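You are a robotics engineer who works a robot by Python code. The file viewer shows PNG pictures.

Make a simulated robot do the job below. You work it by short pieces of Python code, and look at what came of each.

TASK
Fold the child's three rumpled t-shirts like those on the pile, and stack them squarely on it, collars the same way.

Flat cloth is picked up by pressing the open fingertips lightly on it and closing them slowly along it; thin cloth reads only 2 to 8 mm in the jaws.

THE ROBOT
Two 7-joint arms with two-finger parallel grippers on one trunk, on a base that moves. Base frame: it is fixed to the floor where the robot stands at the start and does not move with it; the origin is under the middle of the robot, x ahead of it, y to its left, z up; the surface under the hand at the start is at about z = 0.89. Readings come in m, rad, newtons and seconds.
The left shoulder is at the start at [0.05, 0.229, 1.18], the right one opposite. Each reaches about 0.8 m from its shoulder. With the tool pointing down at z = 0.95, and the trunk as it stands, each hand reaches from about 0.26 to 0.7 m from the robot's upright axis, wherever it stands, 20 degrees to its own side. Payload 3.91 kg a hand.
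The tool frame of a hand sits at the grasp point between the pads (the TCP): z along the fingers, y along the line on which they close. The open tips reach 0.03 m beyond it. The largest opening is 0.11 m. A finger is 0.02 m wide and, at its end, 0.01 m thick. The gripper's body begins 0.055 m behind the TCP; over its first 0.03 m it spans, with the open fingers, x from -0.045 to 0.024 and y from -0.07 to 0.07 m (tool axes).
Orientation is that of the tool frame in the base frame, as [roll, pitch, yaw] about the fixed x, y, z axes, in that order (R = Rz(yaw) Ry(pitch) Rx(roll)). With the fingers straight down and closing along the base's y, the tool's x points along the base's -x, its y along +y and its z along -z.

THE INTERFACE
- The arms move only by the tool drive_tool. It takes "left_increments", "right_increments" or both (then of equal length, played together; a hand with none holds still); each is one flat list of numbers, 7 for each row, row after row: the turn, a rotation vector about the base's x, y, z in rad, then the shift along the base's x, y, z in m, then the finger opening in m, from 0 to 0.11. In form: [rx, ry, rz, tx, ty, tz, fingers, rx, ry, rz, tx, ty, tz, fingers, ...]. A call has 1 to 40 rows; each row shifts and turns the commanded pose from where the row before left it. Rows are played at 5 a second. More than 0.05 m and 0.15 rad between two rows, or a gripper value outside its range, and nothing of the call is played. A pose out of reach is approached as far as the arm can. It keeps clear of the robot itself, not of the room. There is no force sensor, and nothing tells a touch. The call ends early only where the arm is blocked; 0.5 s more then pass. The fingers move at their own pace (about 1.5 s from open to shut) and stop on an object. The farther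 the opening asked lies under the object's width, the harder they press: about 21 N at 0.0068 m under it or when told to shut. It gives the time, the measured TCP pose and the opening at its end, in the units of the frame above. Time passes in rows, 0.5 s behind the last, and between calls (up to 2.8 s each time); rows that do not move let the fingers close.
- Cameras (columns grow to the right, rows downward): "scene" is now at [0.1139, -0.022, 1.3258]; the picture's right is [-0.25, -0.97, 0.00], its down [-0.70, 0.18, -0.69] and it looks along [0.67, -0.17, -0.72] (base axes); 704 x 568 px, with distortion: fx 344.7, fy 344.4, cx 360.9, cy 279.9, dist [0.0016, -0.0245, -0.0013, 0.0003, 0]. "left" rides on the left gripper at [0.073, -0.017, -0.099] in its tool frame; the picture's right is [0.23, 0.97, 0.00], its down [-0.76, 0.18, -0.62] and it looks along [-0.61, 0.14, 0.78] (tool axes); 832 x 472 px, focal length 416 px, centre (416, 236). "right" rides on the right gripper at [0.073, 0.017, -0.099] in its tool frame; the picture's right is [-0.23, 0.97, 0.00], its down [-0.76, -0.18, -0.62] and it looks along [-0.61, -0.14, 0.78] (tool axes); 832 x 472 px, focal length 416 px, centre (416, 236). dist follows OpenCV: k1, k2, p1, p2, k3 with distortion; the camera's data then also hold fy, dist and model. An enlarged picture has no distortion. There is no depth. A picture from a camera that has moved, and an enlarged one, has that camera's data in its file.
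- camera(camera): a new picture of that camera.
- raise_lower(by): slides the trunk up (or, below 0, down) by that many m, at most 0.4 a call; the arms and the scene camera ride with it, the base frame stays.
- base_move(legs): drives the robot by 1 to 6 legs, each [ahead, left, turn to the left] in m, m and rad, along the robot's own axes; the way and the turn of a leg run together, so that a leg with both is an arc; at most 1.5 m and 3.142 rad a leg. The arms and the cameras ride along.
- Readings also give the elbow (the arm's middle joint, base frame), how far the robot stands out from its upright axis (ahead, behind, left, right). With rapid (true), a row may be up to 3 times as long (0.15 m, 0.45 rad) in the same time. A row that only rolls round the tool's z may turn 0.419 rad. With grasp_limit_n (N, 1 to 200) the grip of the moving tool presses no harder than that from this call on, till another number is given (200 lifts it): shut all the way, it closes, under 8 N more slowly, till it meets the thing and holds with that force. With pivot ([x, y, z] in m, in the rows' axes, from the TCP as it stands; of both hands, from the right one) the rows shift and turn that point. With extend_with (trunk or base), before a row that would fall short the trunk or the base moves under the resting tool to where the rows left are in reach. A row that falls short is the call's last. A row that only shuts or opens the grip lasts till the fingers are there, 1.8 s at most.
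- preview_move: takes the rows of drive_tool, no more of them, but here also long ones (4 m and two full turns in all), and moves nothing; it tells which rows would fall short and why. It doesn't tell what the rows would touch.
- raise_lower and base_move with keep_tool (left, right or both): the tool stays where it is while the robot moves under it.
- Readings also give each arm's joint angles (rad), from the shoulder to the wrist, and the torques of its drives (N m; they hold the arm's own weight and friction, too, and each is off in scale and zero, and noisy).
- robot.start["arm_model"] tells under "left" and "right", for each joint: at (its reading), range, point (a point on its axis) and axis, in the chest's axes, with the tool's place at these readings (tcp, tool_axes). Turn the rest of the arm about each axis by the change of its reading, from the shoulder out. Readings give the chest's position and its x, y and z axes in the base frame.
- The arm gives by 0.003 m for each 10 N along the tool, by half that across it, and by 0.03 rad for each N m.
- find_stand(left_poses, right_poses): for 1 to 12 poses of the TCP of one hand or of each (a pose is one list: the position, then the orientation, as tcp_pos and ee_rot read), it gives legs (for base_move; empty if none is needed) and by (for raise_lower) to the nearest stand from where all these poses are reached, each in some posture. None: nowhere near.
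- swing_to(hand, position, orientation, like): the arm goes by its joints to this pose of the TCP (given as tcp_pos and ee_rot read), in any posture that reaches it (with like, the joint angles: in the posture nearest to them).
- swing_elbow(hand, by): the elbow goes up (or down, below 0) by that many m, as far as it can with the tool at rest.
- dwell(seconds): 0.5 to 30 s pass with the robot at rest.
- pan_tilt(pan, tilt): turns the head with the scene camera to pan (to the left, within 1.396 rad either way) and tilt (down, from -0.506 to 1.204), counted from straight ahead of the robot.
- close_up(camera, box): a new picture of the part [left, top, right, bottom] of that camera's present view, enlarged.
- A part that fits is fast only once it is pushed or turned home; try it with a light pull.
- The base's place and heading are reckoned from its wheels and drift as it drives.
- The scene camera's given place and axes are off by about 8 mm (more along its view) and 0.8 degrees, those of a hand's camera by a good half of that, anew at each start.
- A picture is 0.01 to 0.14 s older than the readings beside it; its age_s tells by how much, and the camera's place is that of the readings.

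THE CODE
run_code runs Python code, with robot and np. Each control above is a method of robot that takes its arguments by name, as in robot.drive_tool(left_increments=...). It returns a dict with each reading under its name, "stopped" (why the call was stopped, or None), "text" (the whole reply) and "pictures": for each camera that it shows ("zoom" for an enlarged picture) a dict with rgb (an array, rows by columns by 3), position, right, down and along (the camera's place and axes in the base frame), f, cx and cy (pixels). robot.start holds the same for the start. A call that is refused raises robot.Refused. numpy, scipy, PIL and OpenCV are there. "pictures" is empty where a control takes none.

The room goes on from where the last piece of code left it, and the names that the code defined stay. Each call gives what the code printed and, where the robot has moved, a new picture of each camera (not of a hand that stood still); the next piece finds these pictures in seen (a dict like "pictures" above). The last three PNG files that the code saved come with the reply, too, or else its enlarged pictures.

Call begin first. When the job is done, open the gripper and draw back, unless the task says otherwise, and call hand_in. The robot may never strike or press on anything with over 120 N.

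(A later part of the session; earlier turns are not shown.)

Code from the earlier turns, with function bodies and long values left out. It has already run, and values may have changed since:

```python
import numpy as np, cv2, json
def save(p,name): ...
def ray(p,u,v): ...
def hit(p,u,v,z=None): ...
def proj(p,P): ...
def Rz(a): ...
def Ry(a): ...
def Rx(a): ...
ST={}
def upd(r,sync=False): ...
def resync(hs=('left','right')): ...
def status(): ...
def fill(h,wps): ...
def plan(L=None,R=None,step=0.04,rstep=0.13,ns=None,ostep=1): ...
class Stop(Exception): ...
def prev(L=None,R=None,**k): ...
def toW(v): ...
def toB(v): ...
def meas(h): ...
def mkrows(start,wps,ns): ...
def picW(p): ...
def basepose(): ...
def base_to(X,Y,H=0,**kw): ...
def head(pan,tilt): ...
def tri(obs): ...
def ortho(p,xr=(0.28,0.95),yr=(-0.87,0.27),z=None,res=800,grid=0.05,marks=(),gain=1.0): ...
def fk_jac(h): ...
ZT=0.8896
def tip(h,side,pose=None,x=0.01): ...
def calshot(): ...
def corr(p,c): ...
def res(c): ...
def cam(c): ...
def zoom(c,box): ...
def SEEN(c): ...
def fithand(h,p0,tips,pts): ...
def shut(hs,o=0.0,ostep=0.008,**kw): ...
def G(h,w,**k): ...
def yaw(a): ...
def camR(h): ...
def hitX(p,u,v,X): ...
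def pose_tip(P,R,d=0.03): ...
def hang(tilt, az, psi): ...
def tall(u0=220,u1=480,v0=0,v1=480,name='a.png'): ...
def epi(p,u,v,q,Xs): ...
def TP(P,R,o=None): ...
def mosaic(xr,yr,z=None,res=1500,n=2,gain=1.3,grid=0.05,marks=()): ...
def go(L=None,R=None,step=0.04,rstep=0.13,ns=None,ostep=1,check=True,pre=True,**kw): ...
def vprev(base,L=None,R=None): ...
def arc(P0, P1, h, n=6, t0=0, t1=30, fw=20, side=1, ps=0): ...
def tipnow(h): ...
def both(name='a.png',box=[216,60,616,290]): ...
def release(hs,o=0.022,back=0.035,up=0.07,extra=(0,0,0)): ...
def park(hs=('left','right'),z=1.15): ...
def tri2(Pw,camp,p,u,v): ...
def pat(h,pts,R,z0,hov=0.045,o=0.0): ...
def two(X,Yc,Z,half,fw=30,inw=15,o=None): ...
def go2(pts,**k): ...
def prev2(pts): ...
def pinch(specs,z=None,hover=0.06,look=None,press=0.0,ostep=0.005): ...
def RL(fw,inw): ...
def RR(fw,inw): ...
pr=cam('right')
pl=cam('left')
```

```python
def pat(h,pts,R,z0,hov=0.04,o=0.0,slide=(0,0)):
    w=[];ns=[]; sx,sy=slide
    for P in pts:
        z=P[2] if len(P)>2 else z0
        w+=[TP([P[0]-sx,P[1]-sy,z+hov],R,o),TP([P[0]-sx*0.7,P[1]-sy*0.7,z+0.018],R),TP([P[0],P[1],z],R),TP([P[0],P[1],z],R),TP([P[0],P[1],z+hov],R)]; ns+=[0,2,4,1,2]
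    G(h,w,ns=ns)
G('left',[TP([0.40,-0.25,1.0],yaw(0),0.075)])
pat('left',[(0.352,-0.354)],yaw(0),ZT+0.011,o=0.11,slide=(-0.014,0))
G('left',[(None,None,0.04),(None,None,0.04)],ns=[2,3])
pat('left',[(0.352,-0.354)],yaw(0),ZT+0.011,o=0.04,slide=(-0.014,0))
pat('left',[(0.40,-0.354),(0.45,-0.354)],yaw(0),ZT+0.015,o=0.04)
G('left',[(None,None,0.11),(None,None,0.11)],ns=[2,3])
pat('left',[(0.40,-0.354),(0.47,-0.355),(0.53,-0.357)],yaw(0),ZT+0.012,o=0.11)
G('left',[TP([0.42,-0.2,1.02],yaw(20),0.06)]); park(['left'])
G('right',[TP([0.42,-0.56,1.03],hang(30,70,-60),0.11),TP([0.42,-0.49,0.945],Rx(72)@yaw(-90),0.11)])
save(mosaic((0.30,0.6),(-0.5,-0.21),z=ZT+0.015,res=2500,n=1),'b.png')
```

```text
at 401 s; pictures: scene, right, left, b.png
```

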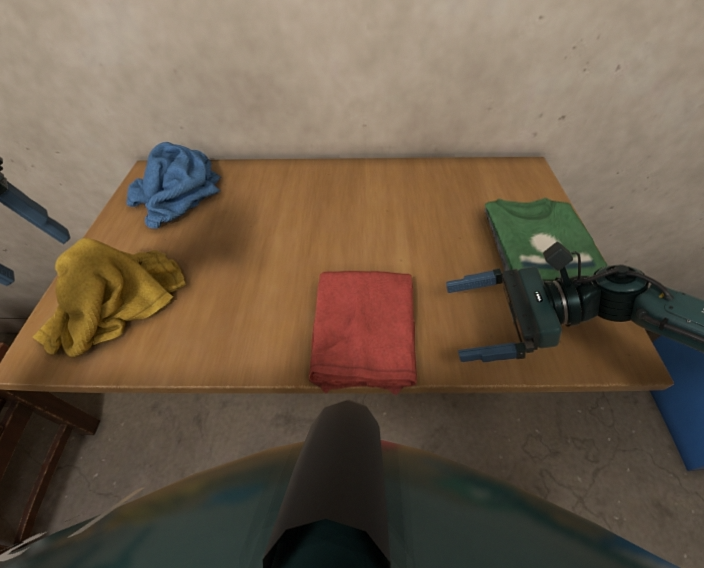

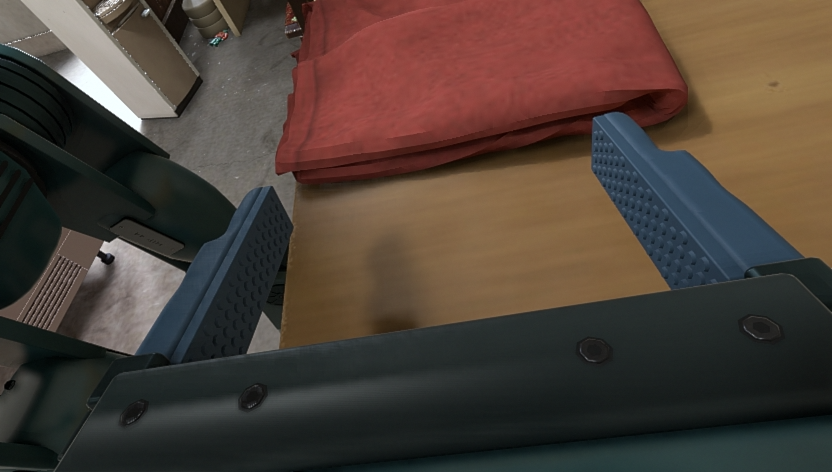

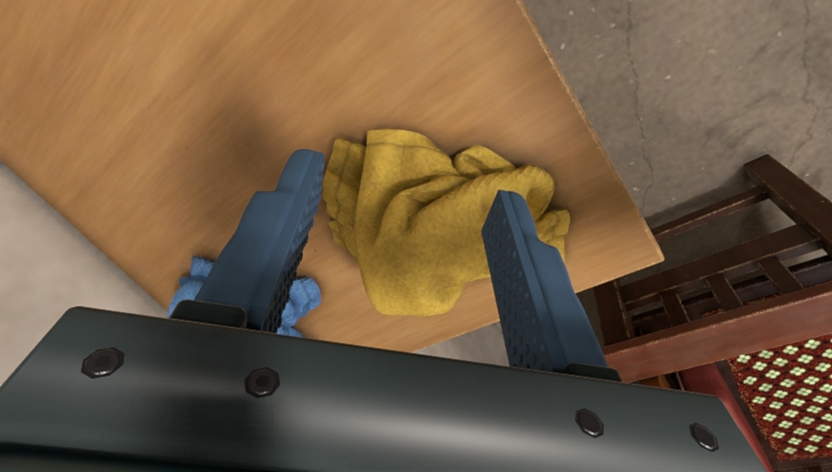

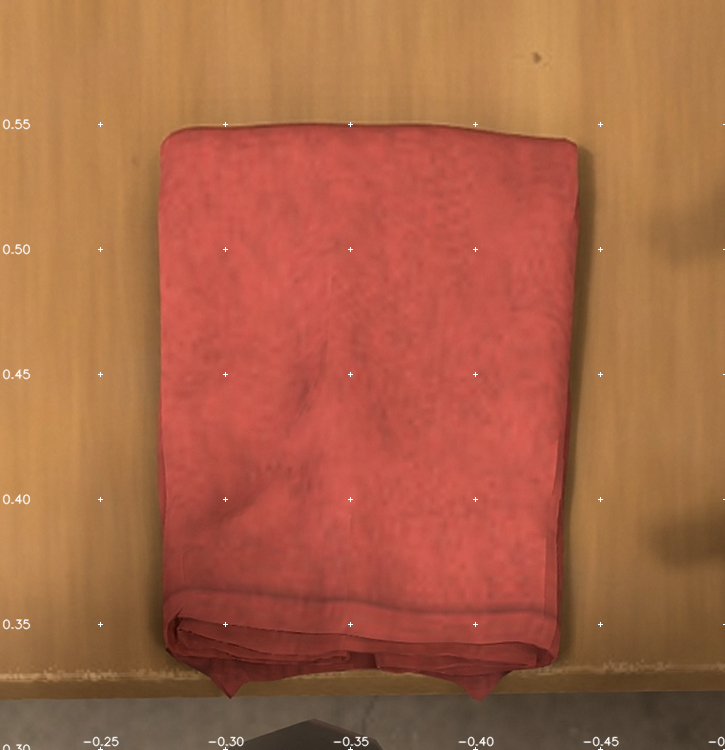

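```python
G('right',[TP([0.42,-0.56,1.03],hang(30,70,-60),0.06)])
base_to(-0.06,-0.354,0); head(0,0.85)
def farpad(X,Yc,Z,half,fw,inw,o):
    a=np.radians(fw); return (X-np.cos(a)*o/2,Yc,Z-np.sin(a)*o/2,half,fw,inw,o)
Yc=-0.353
go2([farpad(0.37,Yc,1.02,0.13,30,20,0.06),farpad(0.366,Yc,0.96,0.06,33,20,0.06)])
go2([farpad(0.366,Yc,0.925,0.06,33,20,0.06),farpad(0.364,Yc,ZT+0.0115,0.06,33,20,0.06)],step=[0.015,0.005]); status()
both(box=[166,0,666,280])
go2([farpad(0.341,Yc,ZT+0.0115,0.06,33,20,0.06)],step=0.004); status()
both('b.png',box=[166,0,666,280])
```

```text
base [-0.0565 -0.3519 -0.1988] None
left p [ 0.3256 -0.2814  0.9093] err [0.0021 0.0013 0.0009] rerr 0.002 open 0.0606 q [ 0.68  0.74 -1.36  2.15 -2.82  1.1  -0.21] elb [0.15 0.06 1.07]
right p [ 0.3259 -0.4247  0.9089] err [ 0.0024 -0.0015  0.0005] rerr 0.002 open 0.0603 q [ 0.83  0.76 -1.52  2.15 -2.82  1.06 -0.1 ] elb [ 0.09 -0.79  1.1 ]
t 411.1 base [-0.0919, -0.3445, -0.104] chest [-0.0956, -0.3451, 1.2595]
PREVIEW left hand would fall short: row 6 (row 6: joint 5 at its end (1 is at the shoulder); short by 0.004 m and 0.0 rad; another posture of the arm reaches the last pose; with extend_with the robot looks for a place from which the rows are in reach)
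right hand would fall short: row 6 (row 6: joint 5 at its end (1 is at the shoulder); short by 0.004 m and 0.0 rad; another posture of the arm reaches the last pose; with extend_with the robot looks for a place from which the rows are in reach)
Traceback (most recent call last):
  File "code70", line 10, in <module>
    go2([farpad(0.341,Yc,ZT+0.0115,0.06,33,20,0.06)],step=0.004); status()
    ~~~^^^^^^^^^^^^^^^^^^^^^^^^^^^^^^^^^^^^^^^^^^^^^^^^^^^^^^^^^
  File "code60", line 15, in go2
    W=[two(*p) for p in pts]; return go(L=[w[0] for w in W],R=[w[1] for w in W],**k)
                                     ~~^^^^^^^^^^^^^^^^^^^^^^^^^^^^^^^^^^^^^^^^^^^^^
  File "code38", line 12, in go
    raise Stop('preview')
Stop: preview
at 411 s; pictures: scene, right, left, a.png
```

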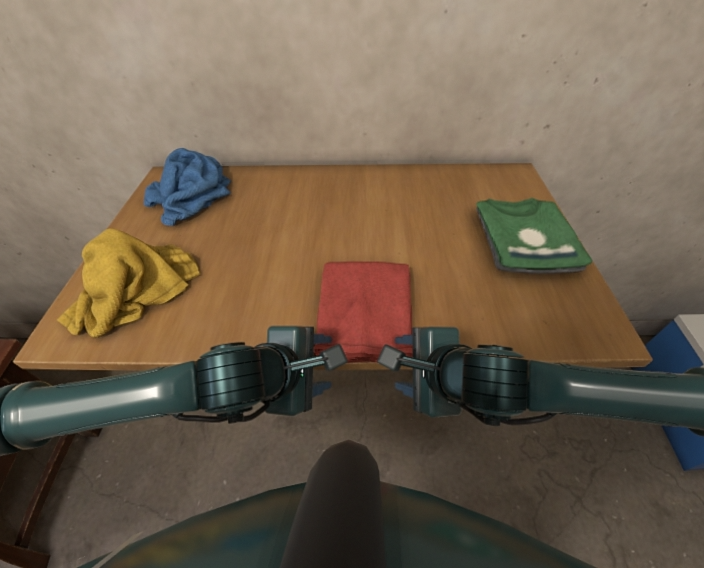

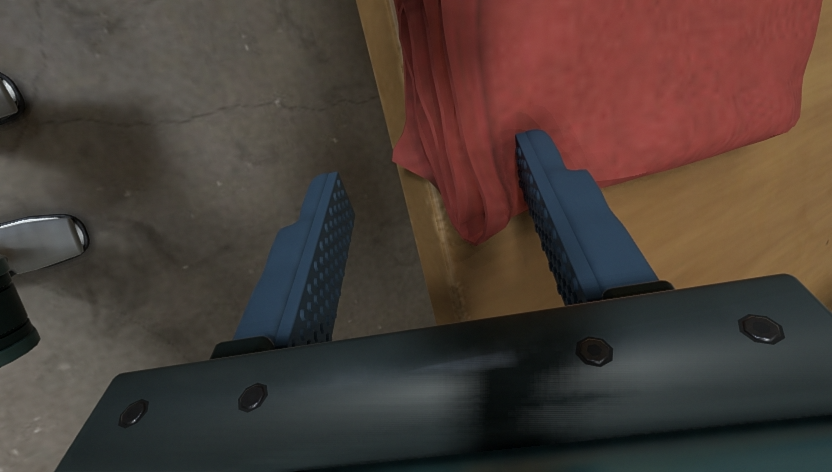

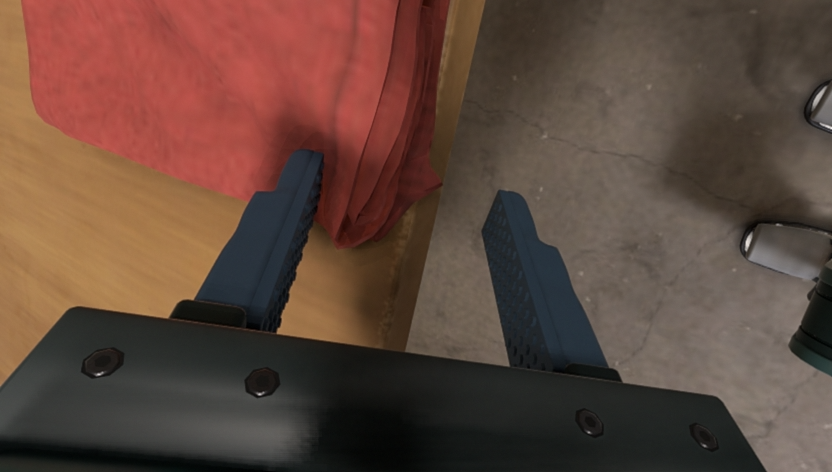

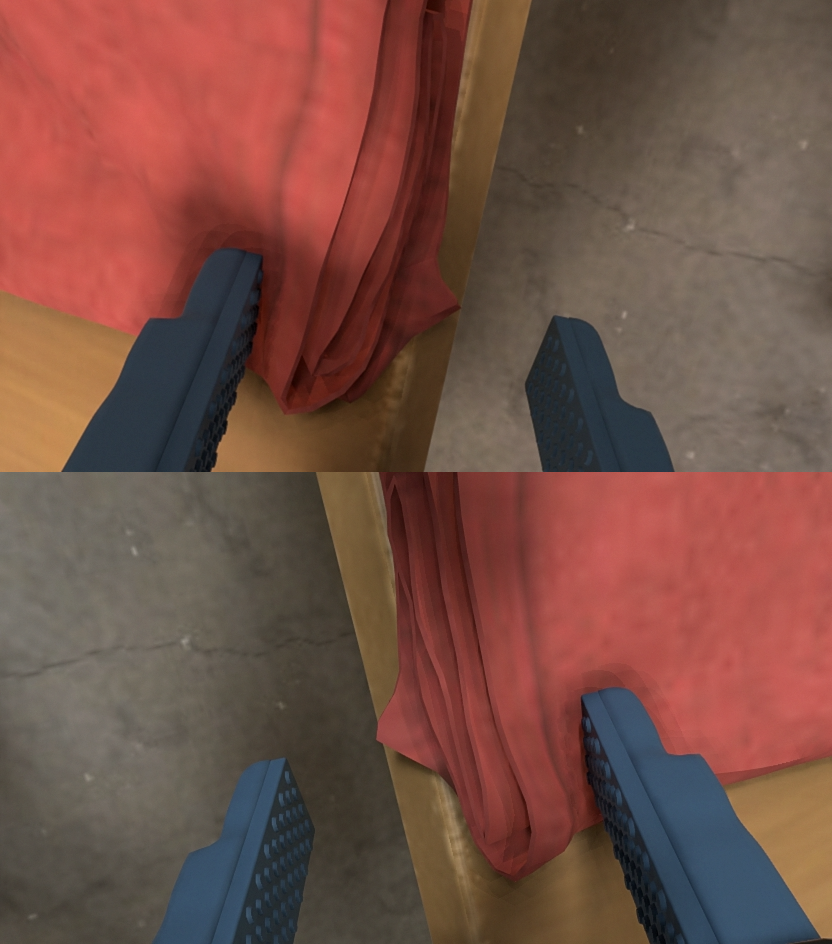

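```python
go2([farpad(0.340,Yc,ZT+0.011,0.06,28,20,0.06)],step=0.004); status()
both('b.png',box=[166,0,666,280])
```

```text
left p [ 0.3023 -0.2838  0.9131] err [ 0.002  -0.0011  0.0017] rerr 0.003 open 0.0606 q [ 0.68  0.75 -1.36  2.21 -2.74  1.16 -0.2 ] elb [0.15 0.06 1.07]
right p [ 0.3024 -0.4236  0.9119] err [ 0.0022 -0.0003  0.0005] rerr 0.006 open 0.0605 q [ 0.83  0.76 -1.52  2.2  -2.74  1.12 -0.09] elb [ 0.09 -0.79  1.1 ]
t 412.9 base [-0.0919, -0.3445, -0.104] chest [-0.0956, -0.3451, 1.2595]
at 413 s; pictures: scene, right, left, b.png
```

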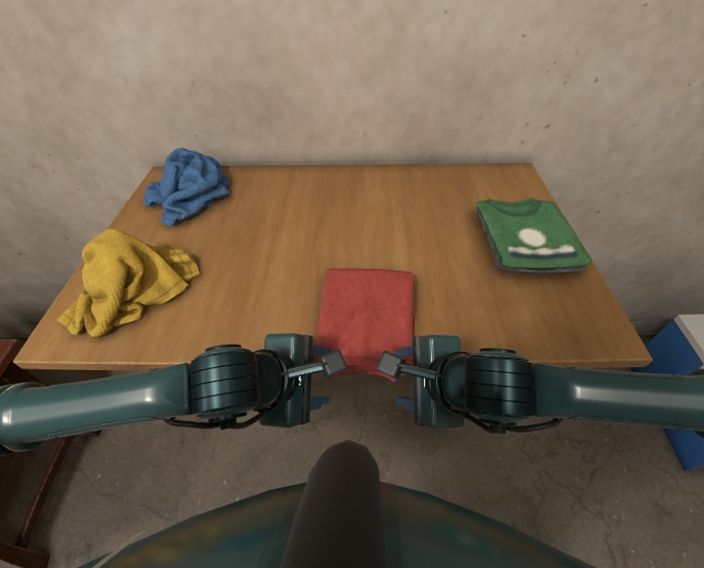

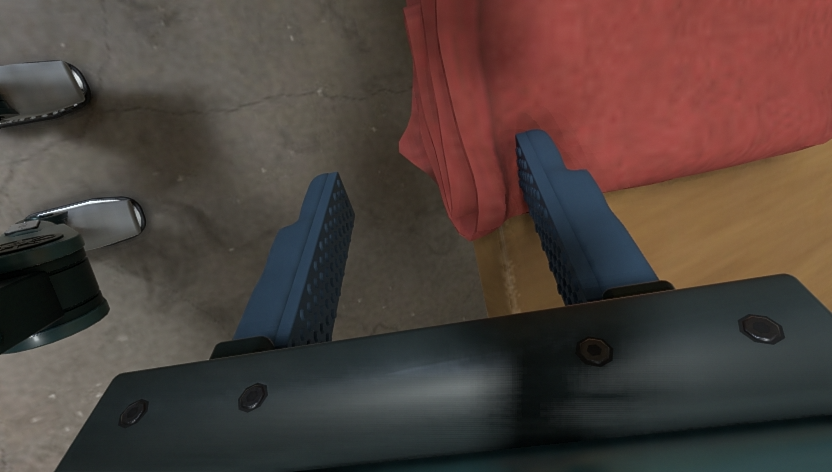

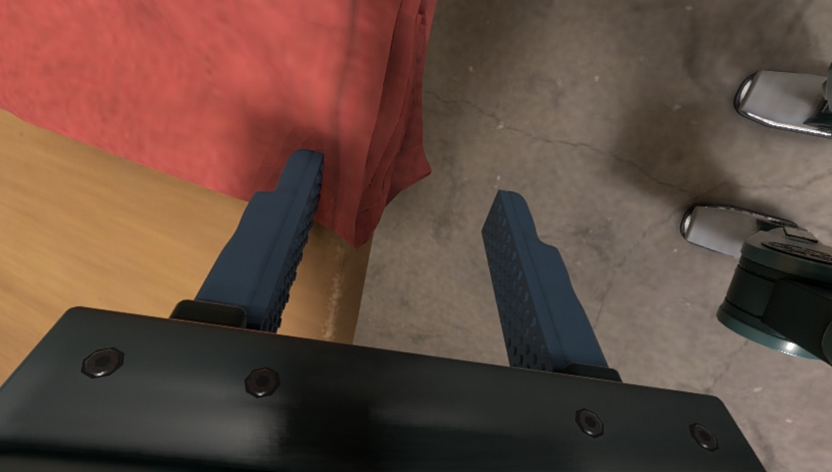

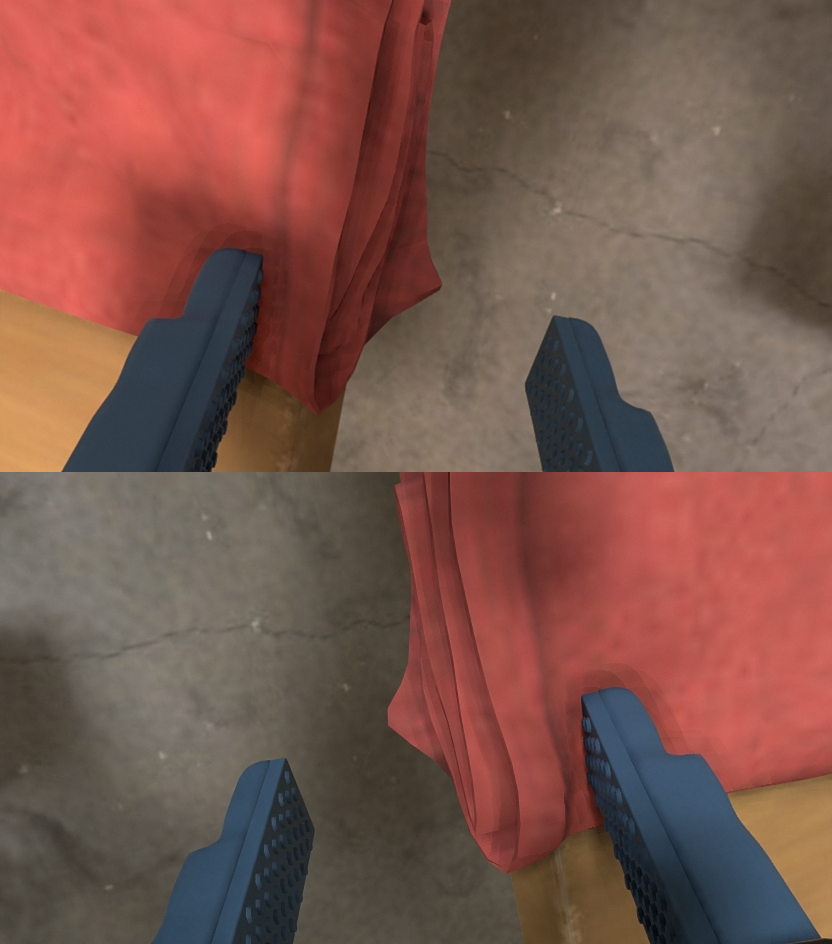

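```python
go2([farpad(0.340,Yc,ZT+0.0115,0.06,28,20,0.008),farpad(0.340,Yc,ZT+0.0115,0.06,28,20,0.008)[:6]+(0.0,)],ostep=0.005,ns=[0,2]); shut(['left','right'])
go2([(0.345,Yc,0.94,0.06,25,20),(0.37,Yc,0.99,0.06,20,20)],step=0.012); status()
both('b.png',box=[166,0,666,280]); save(zoom('scene',[280,230,450,370]),'a.png')
```

```text
open [0.0076, 0.0087]
left p [ 0.3639 -0.2837  1.0179] err [ 0.0036 -0.001   0.0014] rerr 0.006 open 0.0065 q [ 1.    0.7  -1.18  2.12 -2.17  1.34 -0.33] elb [0.21 0.04 1.13]
right p [ 0.3611 -0.4236  1.0162] err [ 0.0008 -0.0003 -0.0003] rerr 0.004 open 0.0066 q [ 1.13  0.73 -1.35  2.12 -2.13  1.25 -0.27] elb [ 0.13 -0.79  1.16]
t 423.9 base [-0.0919, -0.3445, -0.104] chest [-0.0942, -0.3454, 1.2595]
at 424 s; pictures: scene, right, left, b.png, a.png
```

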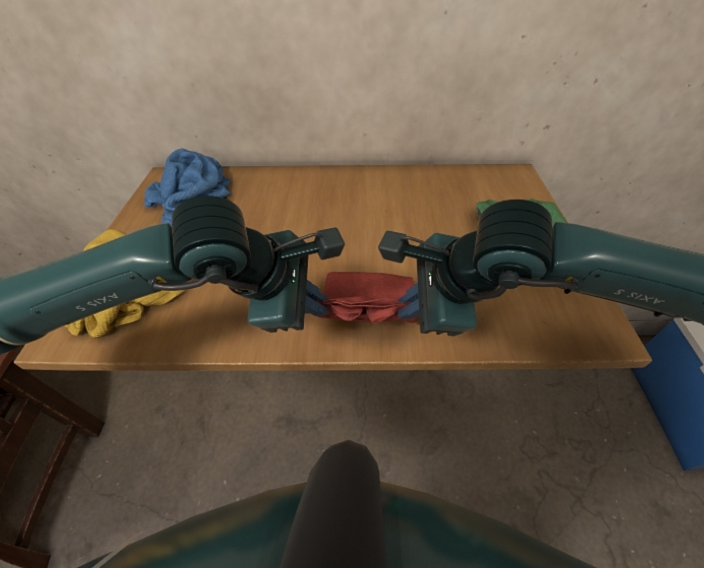

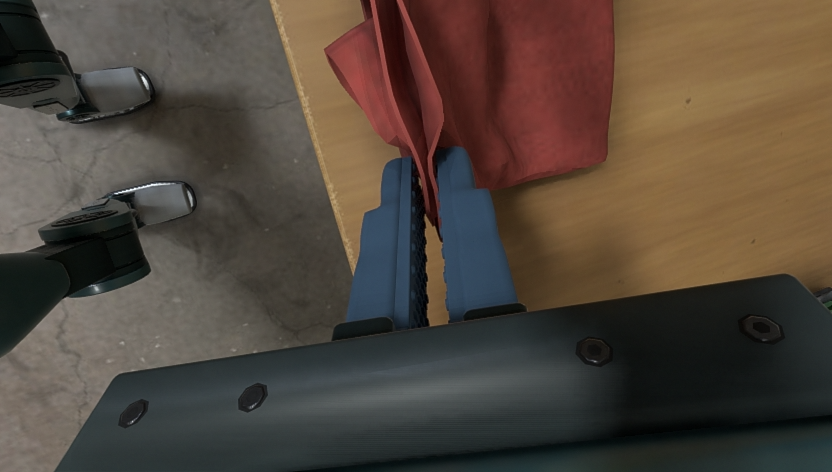

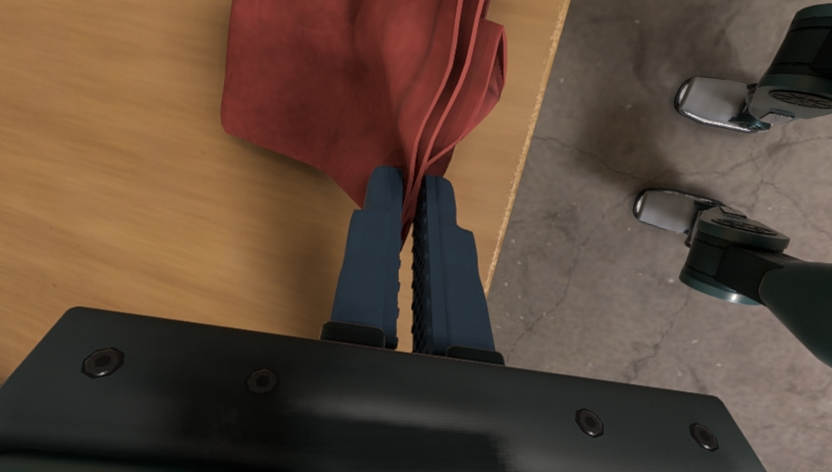

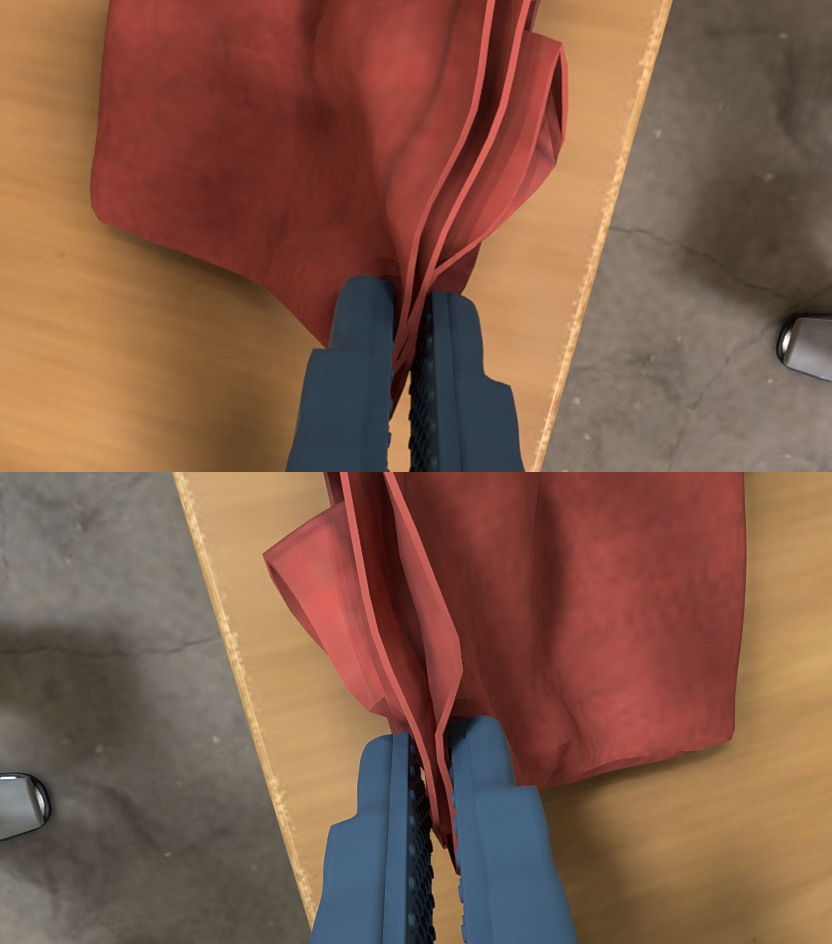

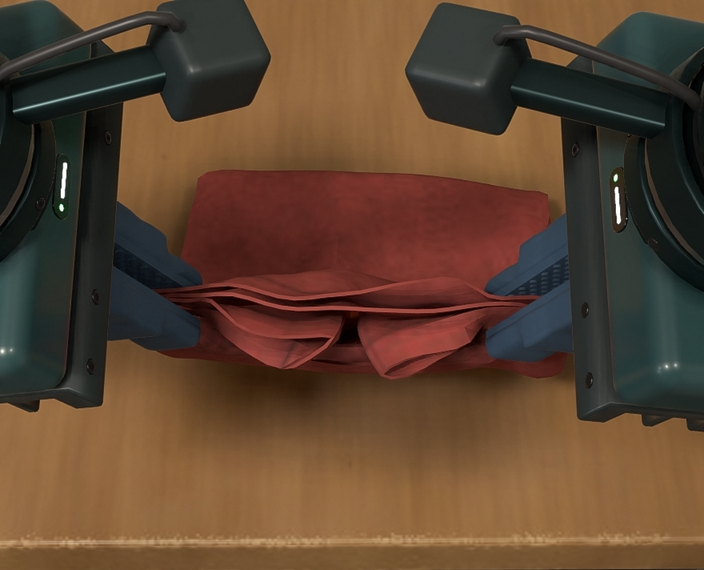

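```python
go2([(0.42,Yc,1.05,0.06,15,20),(0.48,Yc,1.09,0.06,10,20)],step=0.015); status()
save(np.clip(zoom('scene',[280,150,450,300])['rgb']*1.4,0,255).astype(np.uint8),'a.png')
```

```text
left p [ 0.4778 -0.2838  1.1195] err [ 0.0027 -0.001   0.0017] rerr 0.006 open 0.0061 q [ 1.3   0.48 -1.06  1.53 -1.77  1.55 -0.64] elb [ 0.27 -0.02  1.19]
right p [ 0.4764 -0.4228  1.1178] err [0.0013 0.0004 0.    ] rerr 0.003 open 0.0066 q [ 1.39  0.51 -1.2   1.53 -1.69  1.45 -0.62] elb [ 0.19 -0.74  1.22]
t 426.9 base [-0.0919, -0.3445, -0.104] chest [-0.0942, -0.3454, 1.2595]
at 427 s; pictures: scene, right, left, a.png
```

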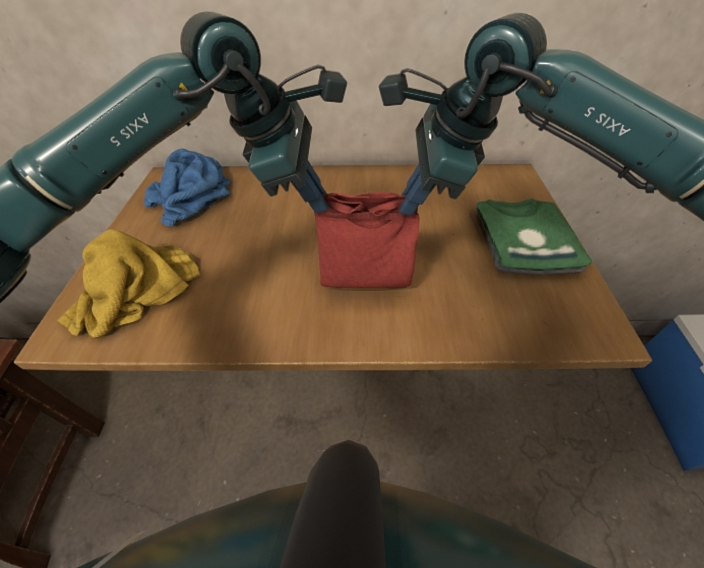

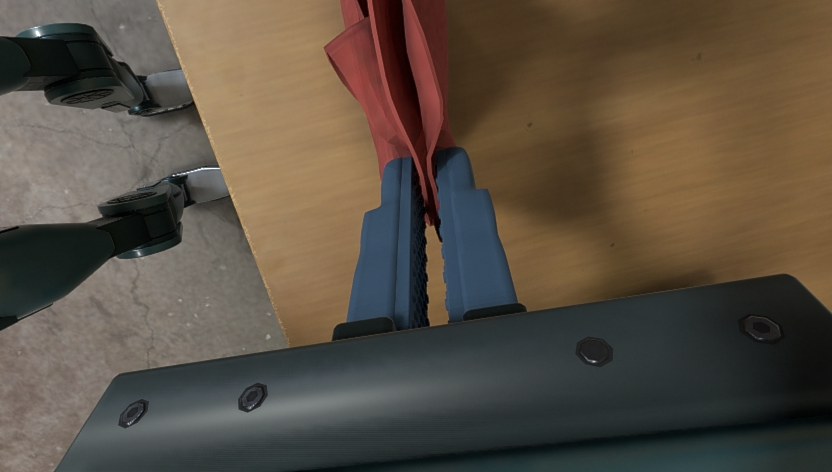

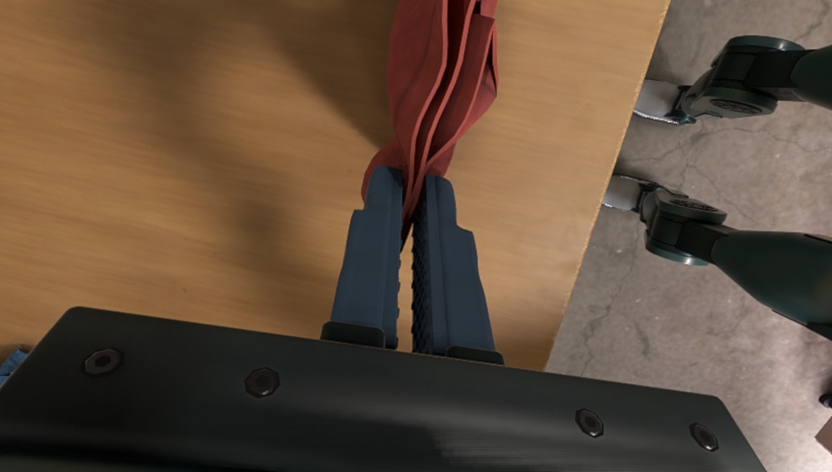

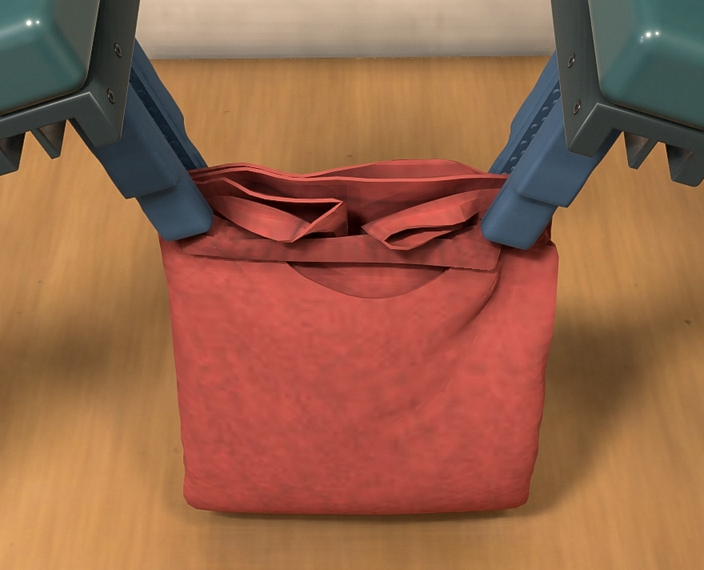

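```python
s=SEEN('scene'); print(hitX(s,368,288,0.475),hitX(s,321,286,0.475),hitX(s,411,286,0.475))
go2([(0.40,Yc,1.17,0.06,10,20)],step=0.015)
base_to(-0.0,-0.692,0); base_to(0.05,-0.692,0); head(0,0.8); upd(robot.dwell(seconds=1)); status()
```

```text
[ 0.475  -0.3611  0.9148] [ 0.475  -0.2755  0.9199] [ 0.475  -0.439   0.9208]
base [-0.001  -0.6927 -0.4279] None
base [ 0.0497 -0.695   0.2596] None
left p [ 0.5078 -0.6205  1.1993] err [-0.     -0.0007  0.0015] rerr 0.000 open 0.0061 q [ 1.4   0.55 -0.98  1.83 -1.63  1.7  -0.38] elb [ 0.34 -0.35  1.23]
right p [ 0.5064 -0.7603  1.1967] err [-0.0018  0.0015 -0.0004] rerr 0.002 open 0.0066 q [ 1.5   0.59 -1.12  1.83 -1.56  1.6  -0.38] elb [ 0.26 -1.11  1.25]
t 438.3 base [-0.02, -0.6966, -0.096] chest [-0.0209, -0.6926, 1.2602]
at 438 s; pictures: scene, right, left
```

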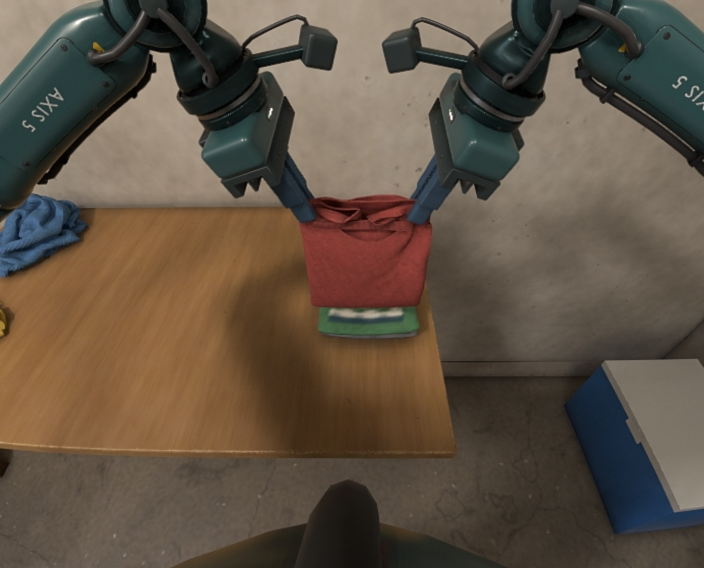

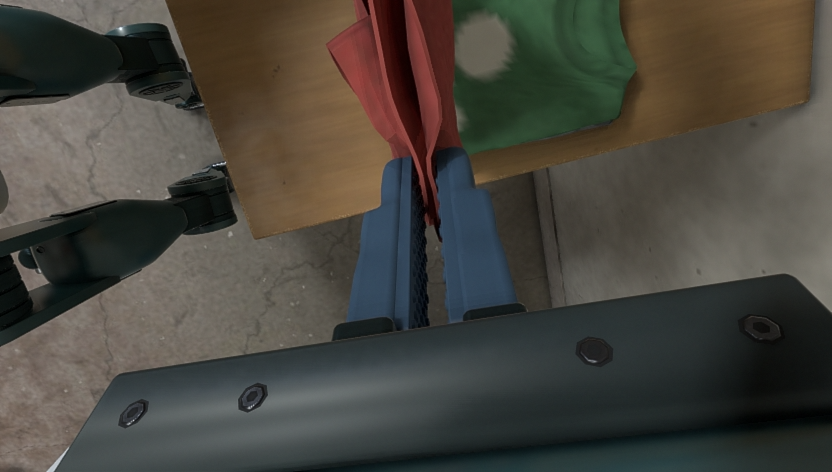

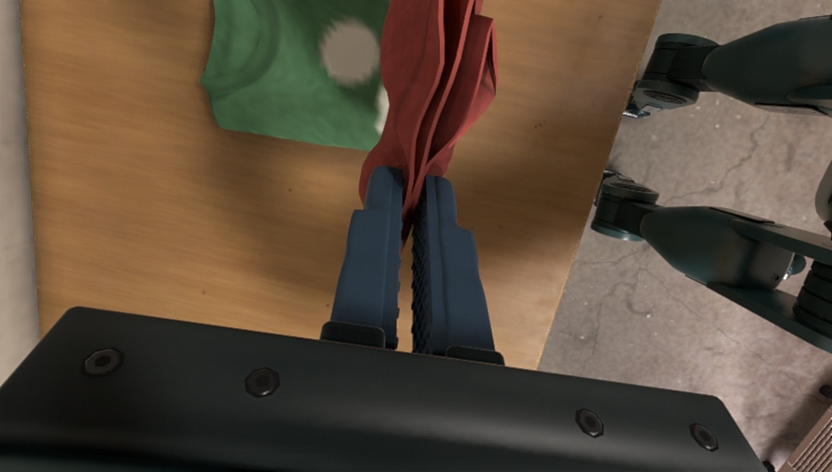

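```python
s=SEEN('scene'); pl=SEEN('left'); pr=SEEN('right')
print('peakL',hit(pl,200,82,z=0.921),'peakR',hit(pr,637,71,z=0.9237),'shL',hit(pl,218,126,z=0.9244),'shR',hit(pr,618,121,z=0.93))
print('nearL',hit(s,319,331,z=0.9227),'nearR',hit(s,419,328,z=0.93),'corner',hit(s,454,452),hit(pr,254,239))
print('bottom',hitX(s,312,305,0.51),hitX(s,420,305,0.51))
go2([(0.46,-0.69,1.17,0.06,10,20)],step=0.015)
base_to(0.155,-0.692,0); head(0,0.95); upd(robot.dwell(seconds=1)); status()
for f in (0,-10,-20,-30): print(f,prev2([(0.6,-0.69,1.08,0.06,f/2,20),(0.705,-0.69,0.945,0.06,f,20),(0.735,-0.69,0.96,0.06,f,20)]))
```

```text
peakL [ 0.7379 -0.6389  0.921 ] peakR [ 0.7423 -0.7421  0.9237] shL [ 0.7156 -0.6033  0.9244] shR [ 0.7176 -0.7819  0.93  ]
nearL [ 0.5262 -0.6159  0.9227] nearR [ 0.5289 -0.7848  0.93  ] corner [ 0.3455 -0.8197  0.8896] [ 0.3485 -0.8205  0.8896]
bottom [ 0.51   -0.6154  1.0103] [ 0.51   -0.7751  1.0121]
base [ 0.157  -0.6907  0.0877] None
left p [ 0.5625 -0.6169  1.199 ] err [0.0017 0.0016 0.0001] rerr 0.002 open 0.0061 q [ 1.39  0.59 -0.96  2.03 -1.59  1.72 -0.22] elb [ 0.44 -0.35  1.22]
right p [ 0.5639 -0.7576  1.1977] err [0.0011 0.0004 0.    ] rerr 0.000 open 0.0066 q [ 1.5   0.64 -1.09  2.02 -1.53  1.61 -0.22] elb [ 0.36 -1.13  1.25]
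t 444.9 base [0.0872, -0.7031, -0.099] chest [0.0867, -0.7029, 1.2599]
0 every row is in reach
-10 every row is in reach
-20 left hand would fall short: row 4 (row 4: the arm is stretched; short by 0.007 m and 0.0 rad; the last pose is in reach with the trunk moved by -0.05 m; with extend_with the robot looks for a place from which the rows are in reach)
right hand would fall short: row 4 (row 4: the arm is stretched; short by 0.005 m and 0.0 rad; the last pose is in reach with the trunk moved by -0.05 m; with extend_with the robot looks for a place from which the rows are in reach)
-30 left hand would fall short: row 3, 4 (row 3: the arm is stretched; short by 0.013 m and 0.017 rad; no clear posture reaches the last pose from here; it does with the base 0.1 m ahead and 0.0 to the left; it does with the tool turned by [0.035, -0.506, 0.157] rad about the base axes; with extend_with the robot looks for a place from which the rows are in reach)
right hand would fall short: row 3, 4 (row 3: the arm is stretched; short by 0.011 m and 0.017 rad; no clear posture reaches the last pose from here; it does with the base 0.1 m ahead and 0.0 to the left; it does with the tool turned by [0.227, -0.367, -0.297] rad about the base axes; with extend_with the robot looks for a place from which the rows are in reach)
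at 445 s; pictures: scene, right, left
```

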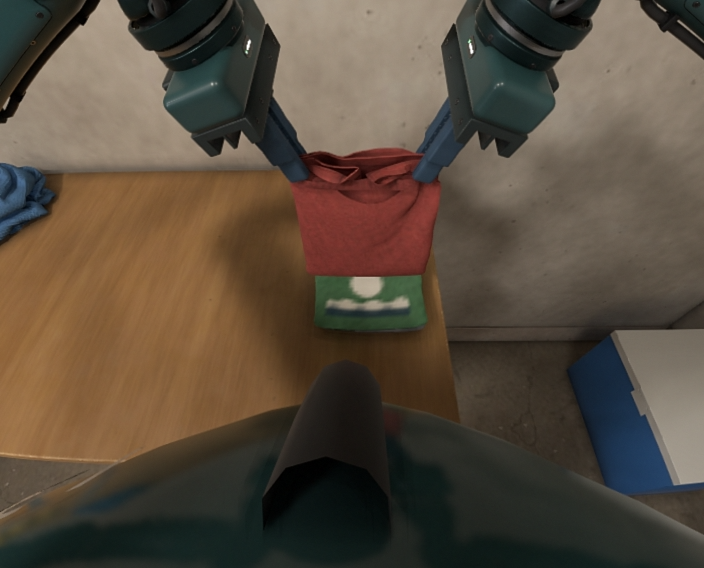

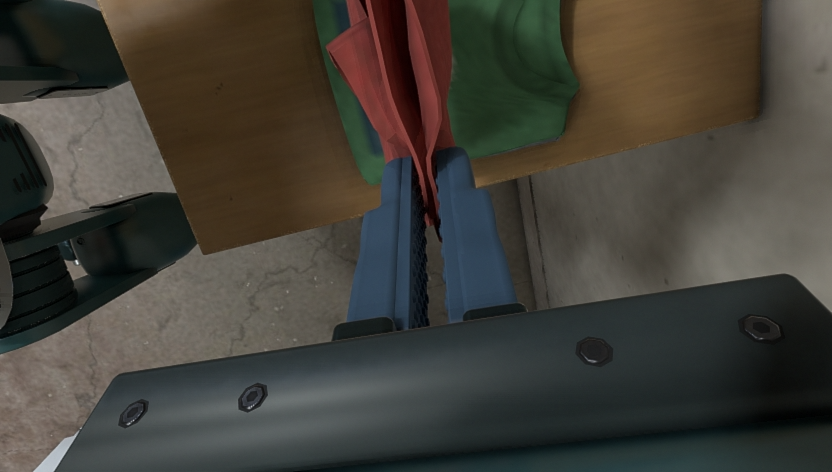

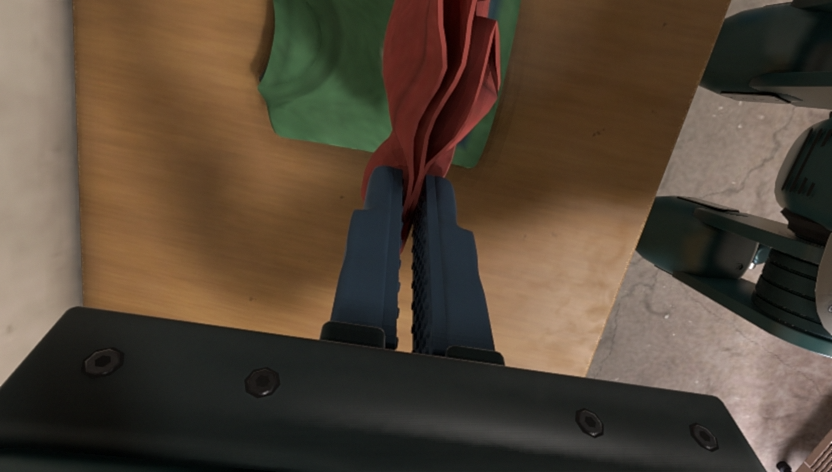

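```python
s2=SEEN('scene'); T=(tipnow('left')+tipnow('right'))/2; print(T)
s1=dict(s); s1['position']=s['position']+(T-np.array([0.513,-0.690,1.17]))
print(tri([(s1,366,306),(s2,366,276)]))
for X in (0.55,0.56,0.57,0.58,0.59): print(hitX(s2,308,275,X),hitX(s2,423,275,X))
print(hit(s2,315,324,z=0.9227),hit(s2,427,322,z=0.93),hit(s2,370,330,z=0.922))
```

```text
[ 0.5668 -0.6882  1.1705]
(array([ 0.5054, -0.6934,  1.0789]), [0.0005, 0.0005])
[ 0.55   -0.6156  1.0199] [ 0.55   -0.7678  1.0217]
[ 0.56   -0.6128  1.0064] [ 0.56   -0.7705  1.0083]
[ 0.57   -0.6099  0.9929] [ 0.57   -0.7733  0.9948]
[ 0.58   -0.607   0.9795] [ 0.58   -0.776   0.9814]
[ 0.59   -0.6041  0.966 ] [ 0.59   -0.7787  0.968 ]
[ 0.5292 -0.6154  0.9227] [ 0.5304 -0.7845  0.93  ] [ 0.5203 -0.6992  0.922 ]
at 445 s; pictures: none, as the robot has not moved
```

```python
upd(robot.raise_lower(by=1.215-ST['chest position'][2],keep_tool='both'),True)
go2([(0.525,-0.695,1.14,0.06,0,20),(0.527,-0.695,1.118,0.06,-5,20)],step=0.01); upd(robot.dwell(seconds=1))
z1=zoom('scene',[270,200,470,360])
go2([(0.535,-0.695,1.105,0.06,-8,20),(0.58,-0.694,1.085,0.06,-15,20),(0.63,-0.693,1.048,0.06,-20,20)],step=0.008)
z2=zoom('scene',[270,200,470,360]); save(np.clip(np.hstack([z1['rgb'],z2['rgb']])*1.3,0,255).astype(np.uint8),'a.png')
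```

```text
at 455 s; pictures: scene, right, left, a.png
```

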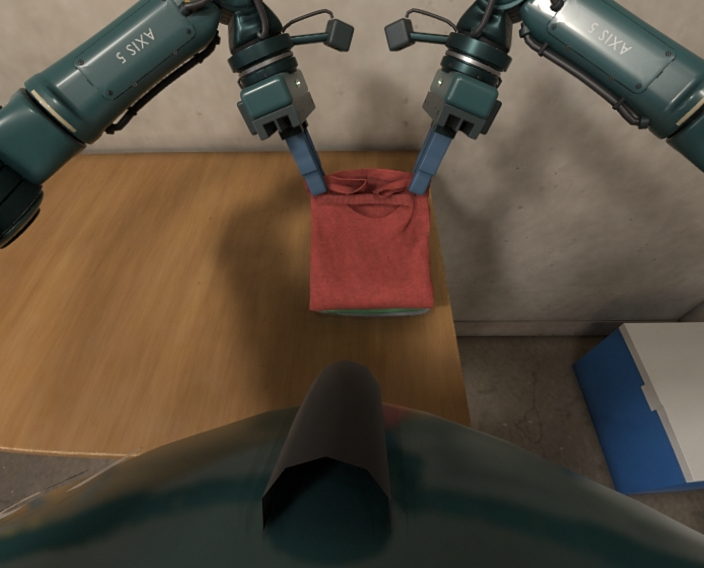

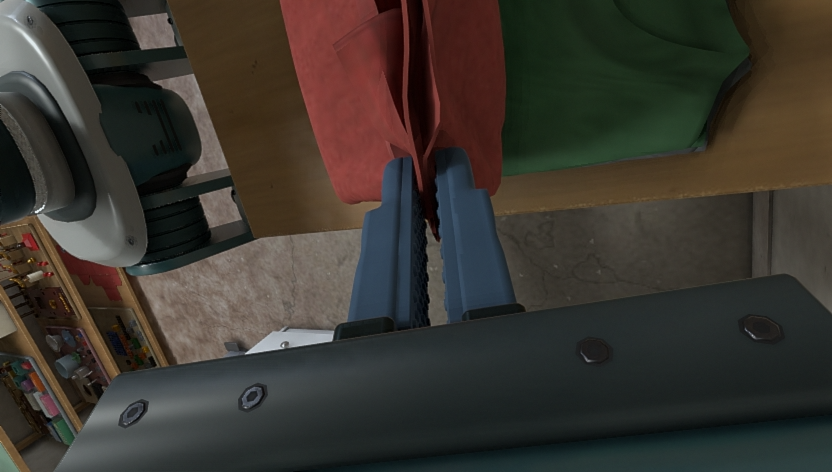

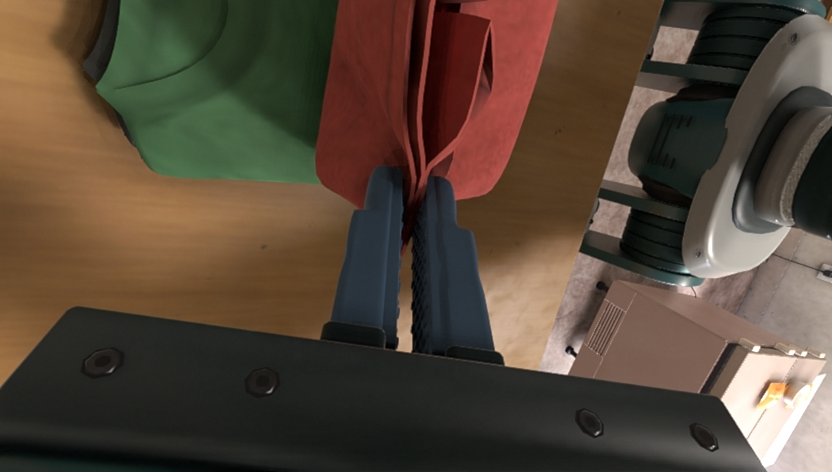

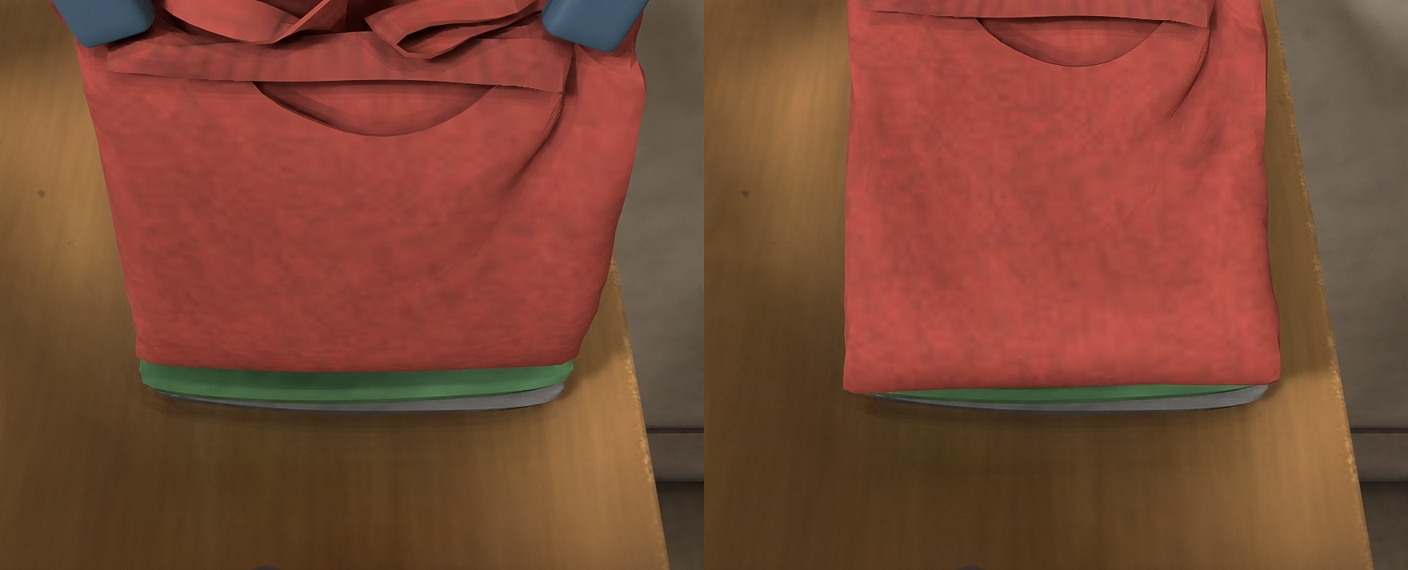

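```python
s=SEEN('scene'); pl=SEEN('left'); pr=SEEN('right')
print(tri([(s,310,308),(pl,490,193)]),tri([(s,433,306),(pr,342,201)]))
print(hit(pl,548,10,z=0.94),hit(pr,283,10,z=0.94))
go2([(0.665,-0.693,1.035,0.06,-20,20),(0.69,-0.692,1.0,0.06,-20,20)],step=0.006)
z2=zoom('scene',[270,200,470,360]); save(np.clip(z2['rgb']*1.3,0,255).astype(np.uint8),'a.png')
```

```text
(array([ 0.5144, -0.6197,  0.9445]), [0.0011, 0.0011]) (array([ 0.5155, -0.7808,  0.9505]), [0.0, 0.0])
[ 0.505  -0.7406  0.94  ] [ 0.5038 -0.6573  0.94  ]
at 458 s; pictures: scene, right, left, a.png
```

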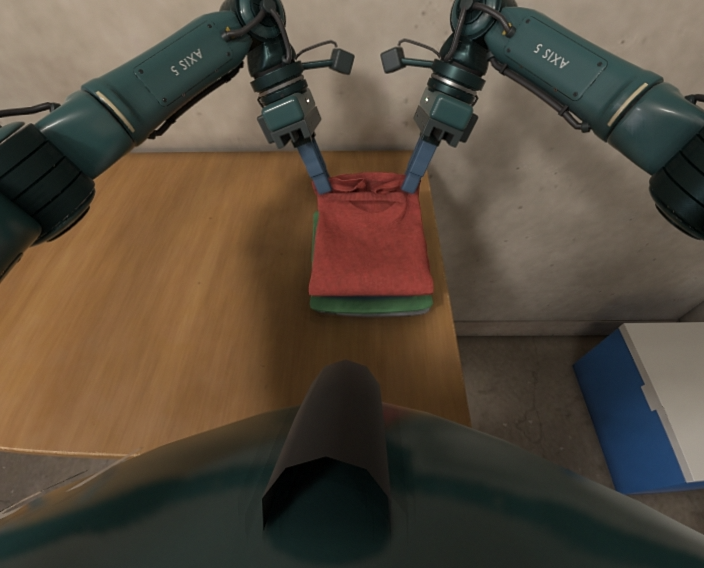

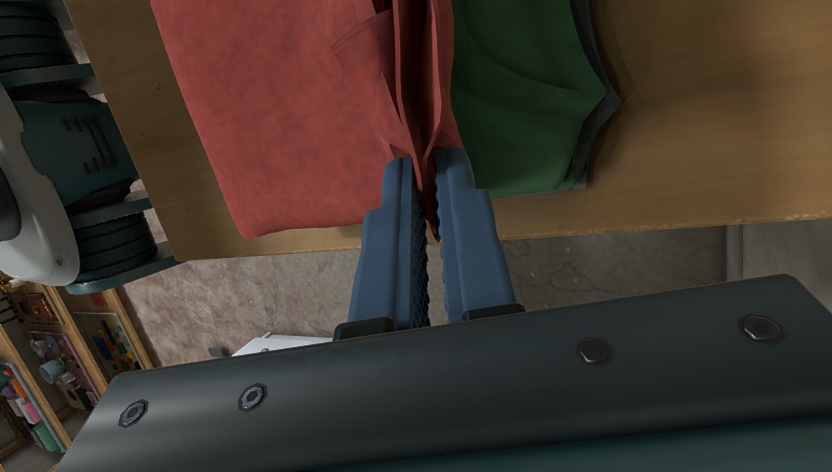

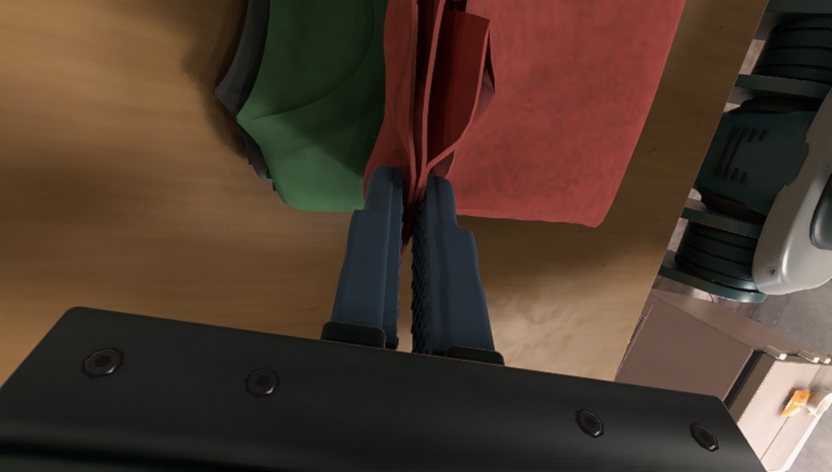

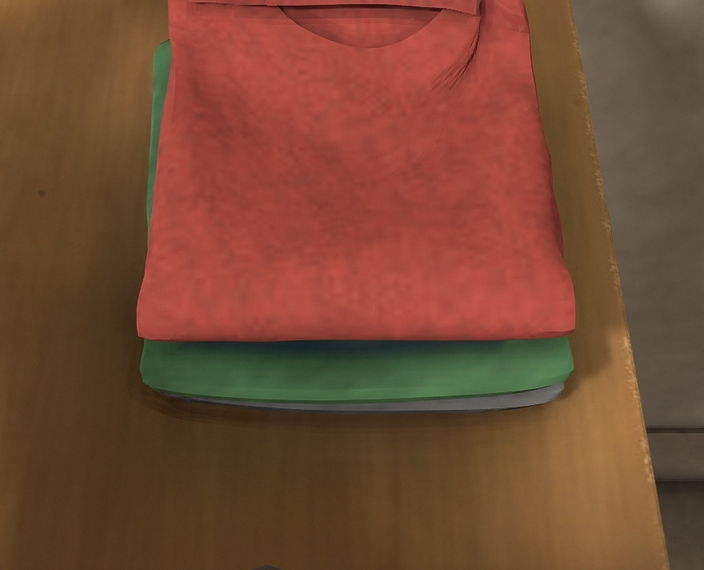

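```python
s=SEEN('scene'); pl=SEEN('left'); pr=SEEN('right')
print(tri([(z2,139,334),(pl,598,226)]),tri([(z2,574,332),(pr,247,239)]))
print('green',hit(z2,142,375,z=0.9227),hit(z2,572,372,z=0.93),hit(pl,236,120,z=0.921),hit(pr,605,90,z=0.9237),hit(pl,284,203,z=0.9244),hit(pr,570,182,z=0.93))
print('grey',hit(pl,216,92,z=0.9),hit(pr,620,103,z=0.9))
```

```text
(array([ 0.5311, -0.6178,  0.9527]), [0.0006, 0.0006]) (array([ 0.5341, -0.7828,  0.9523]), [0.0002, 0.0002])
green [ 0.5314 -0.6144  0.9227] [ 0.53   -0.7849  0.93  ] [ 0.7407 -0.6422  0.921 ] [ 0.7426 -0.7389  0.9237] [ 0.7165 -0.6068  0.9244] [ 0.7252 -0.7758  0.93  ]
grey [ 0.7493 -0.651   0.9   ] [ 0.748  -0.7477  0.9   ]
at 458 s; pictures: none, as the robot has not moved
```

```python
go2([(0.70,-0.691,0.975,0.06,-20,20),(0.704,-0.691,0.946,0.06,-20,20)],step=0.006)
go2([(0.704,-0.691,0.95,0.06,-20,20,0.028),(0.704,-0.691,0.95,0.06,-20,20),(0.73,-0.691,0.958,0.06,-15,20),(0.745,-0.691,0.99,0.06,-5,20),(0.68,-0.691,1.05,0.17,10,30)],ns=[4,1,6,3,4])
zp=zoom('scene',[280,170,460,330]); save(np.clip(zp['rgb']*1.3,0,255).astype(np.uint8),'a.png')
```

```text
at 465 s; pictures: scene, right, left, a.png
```

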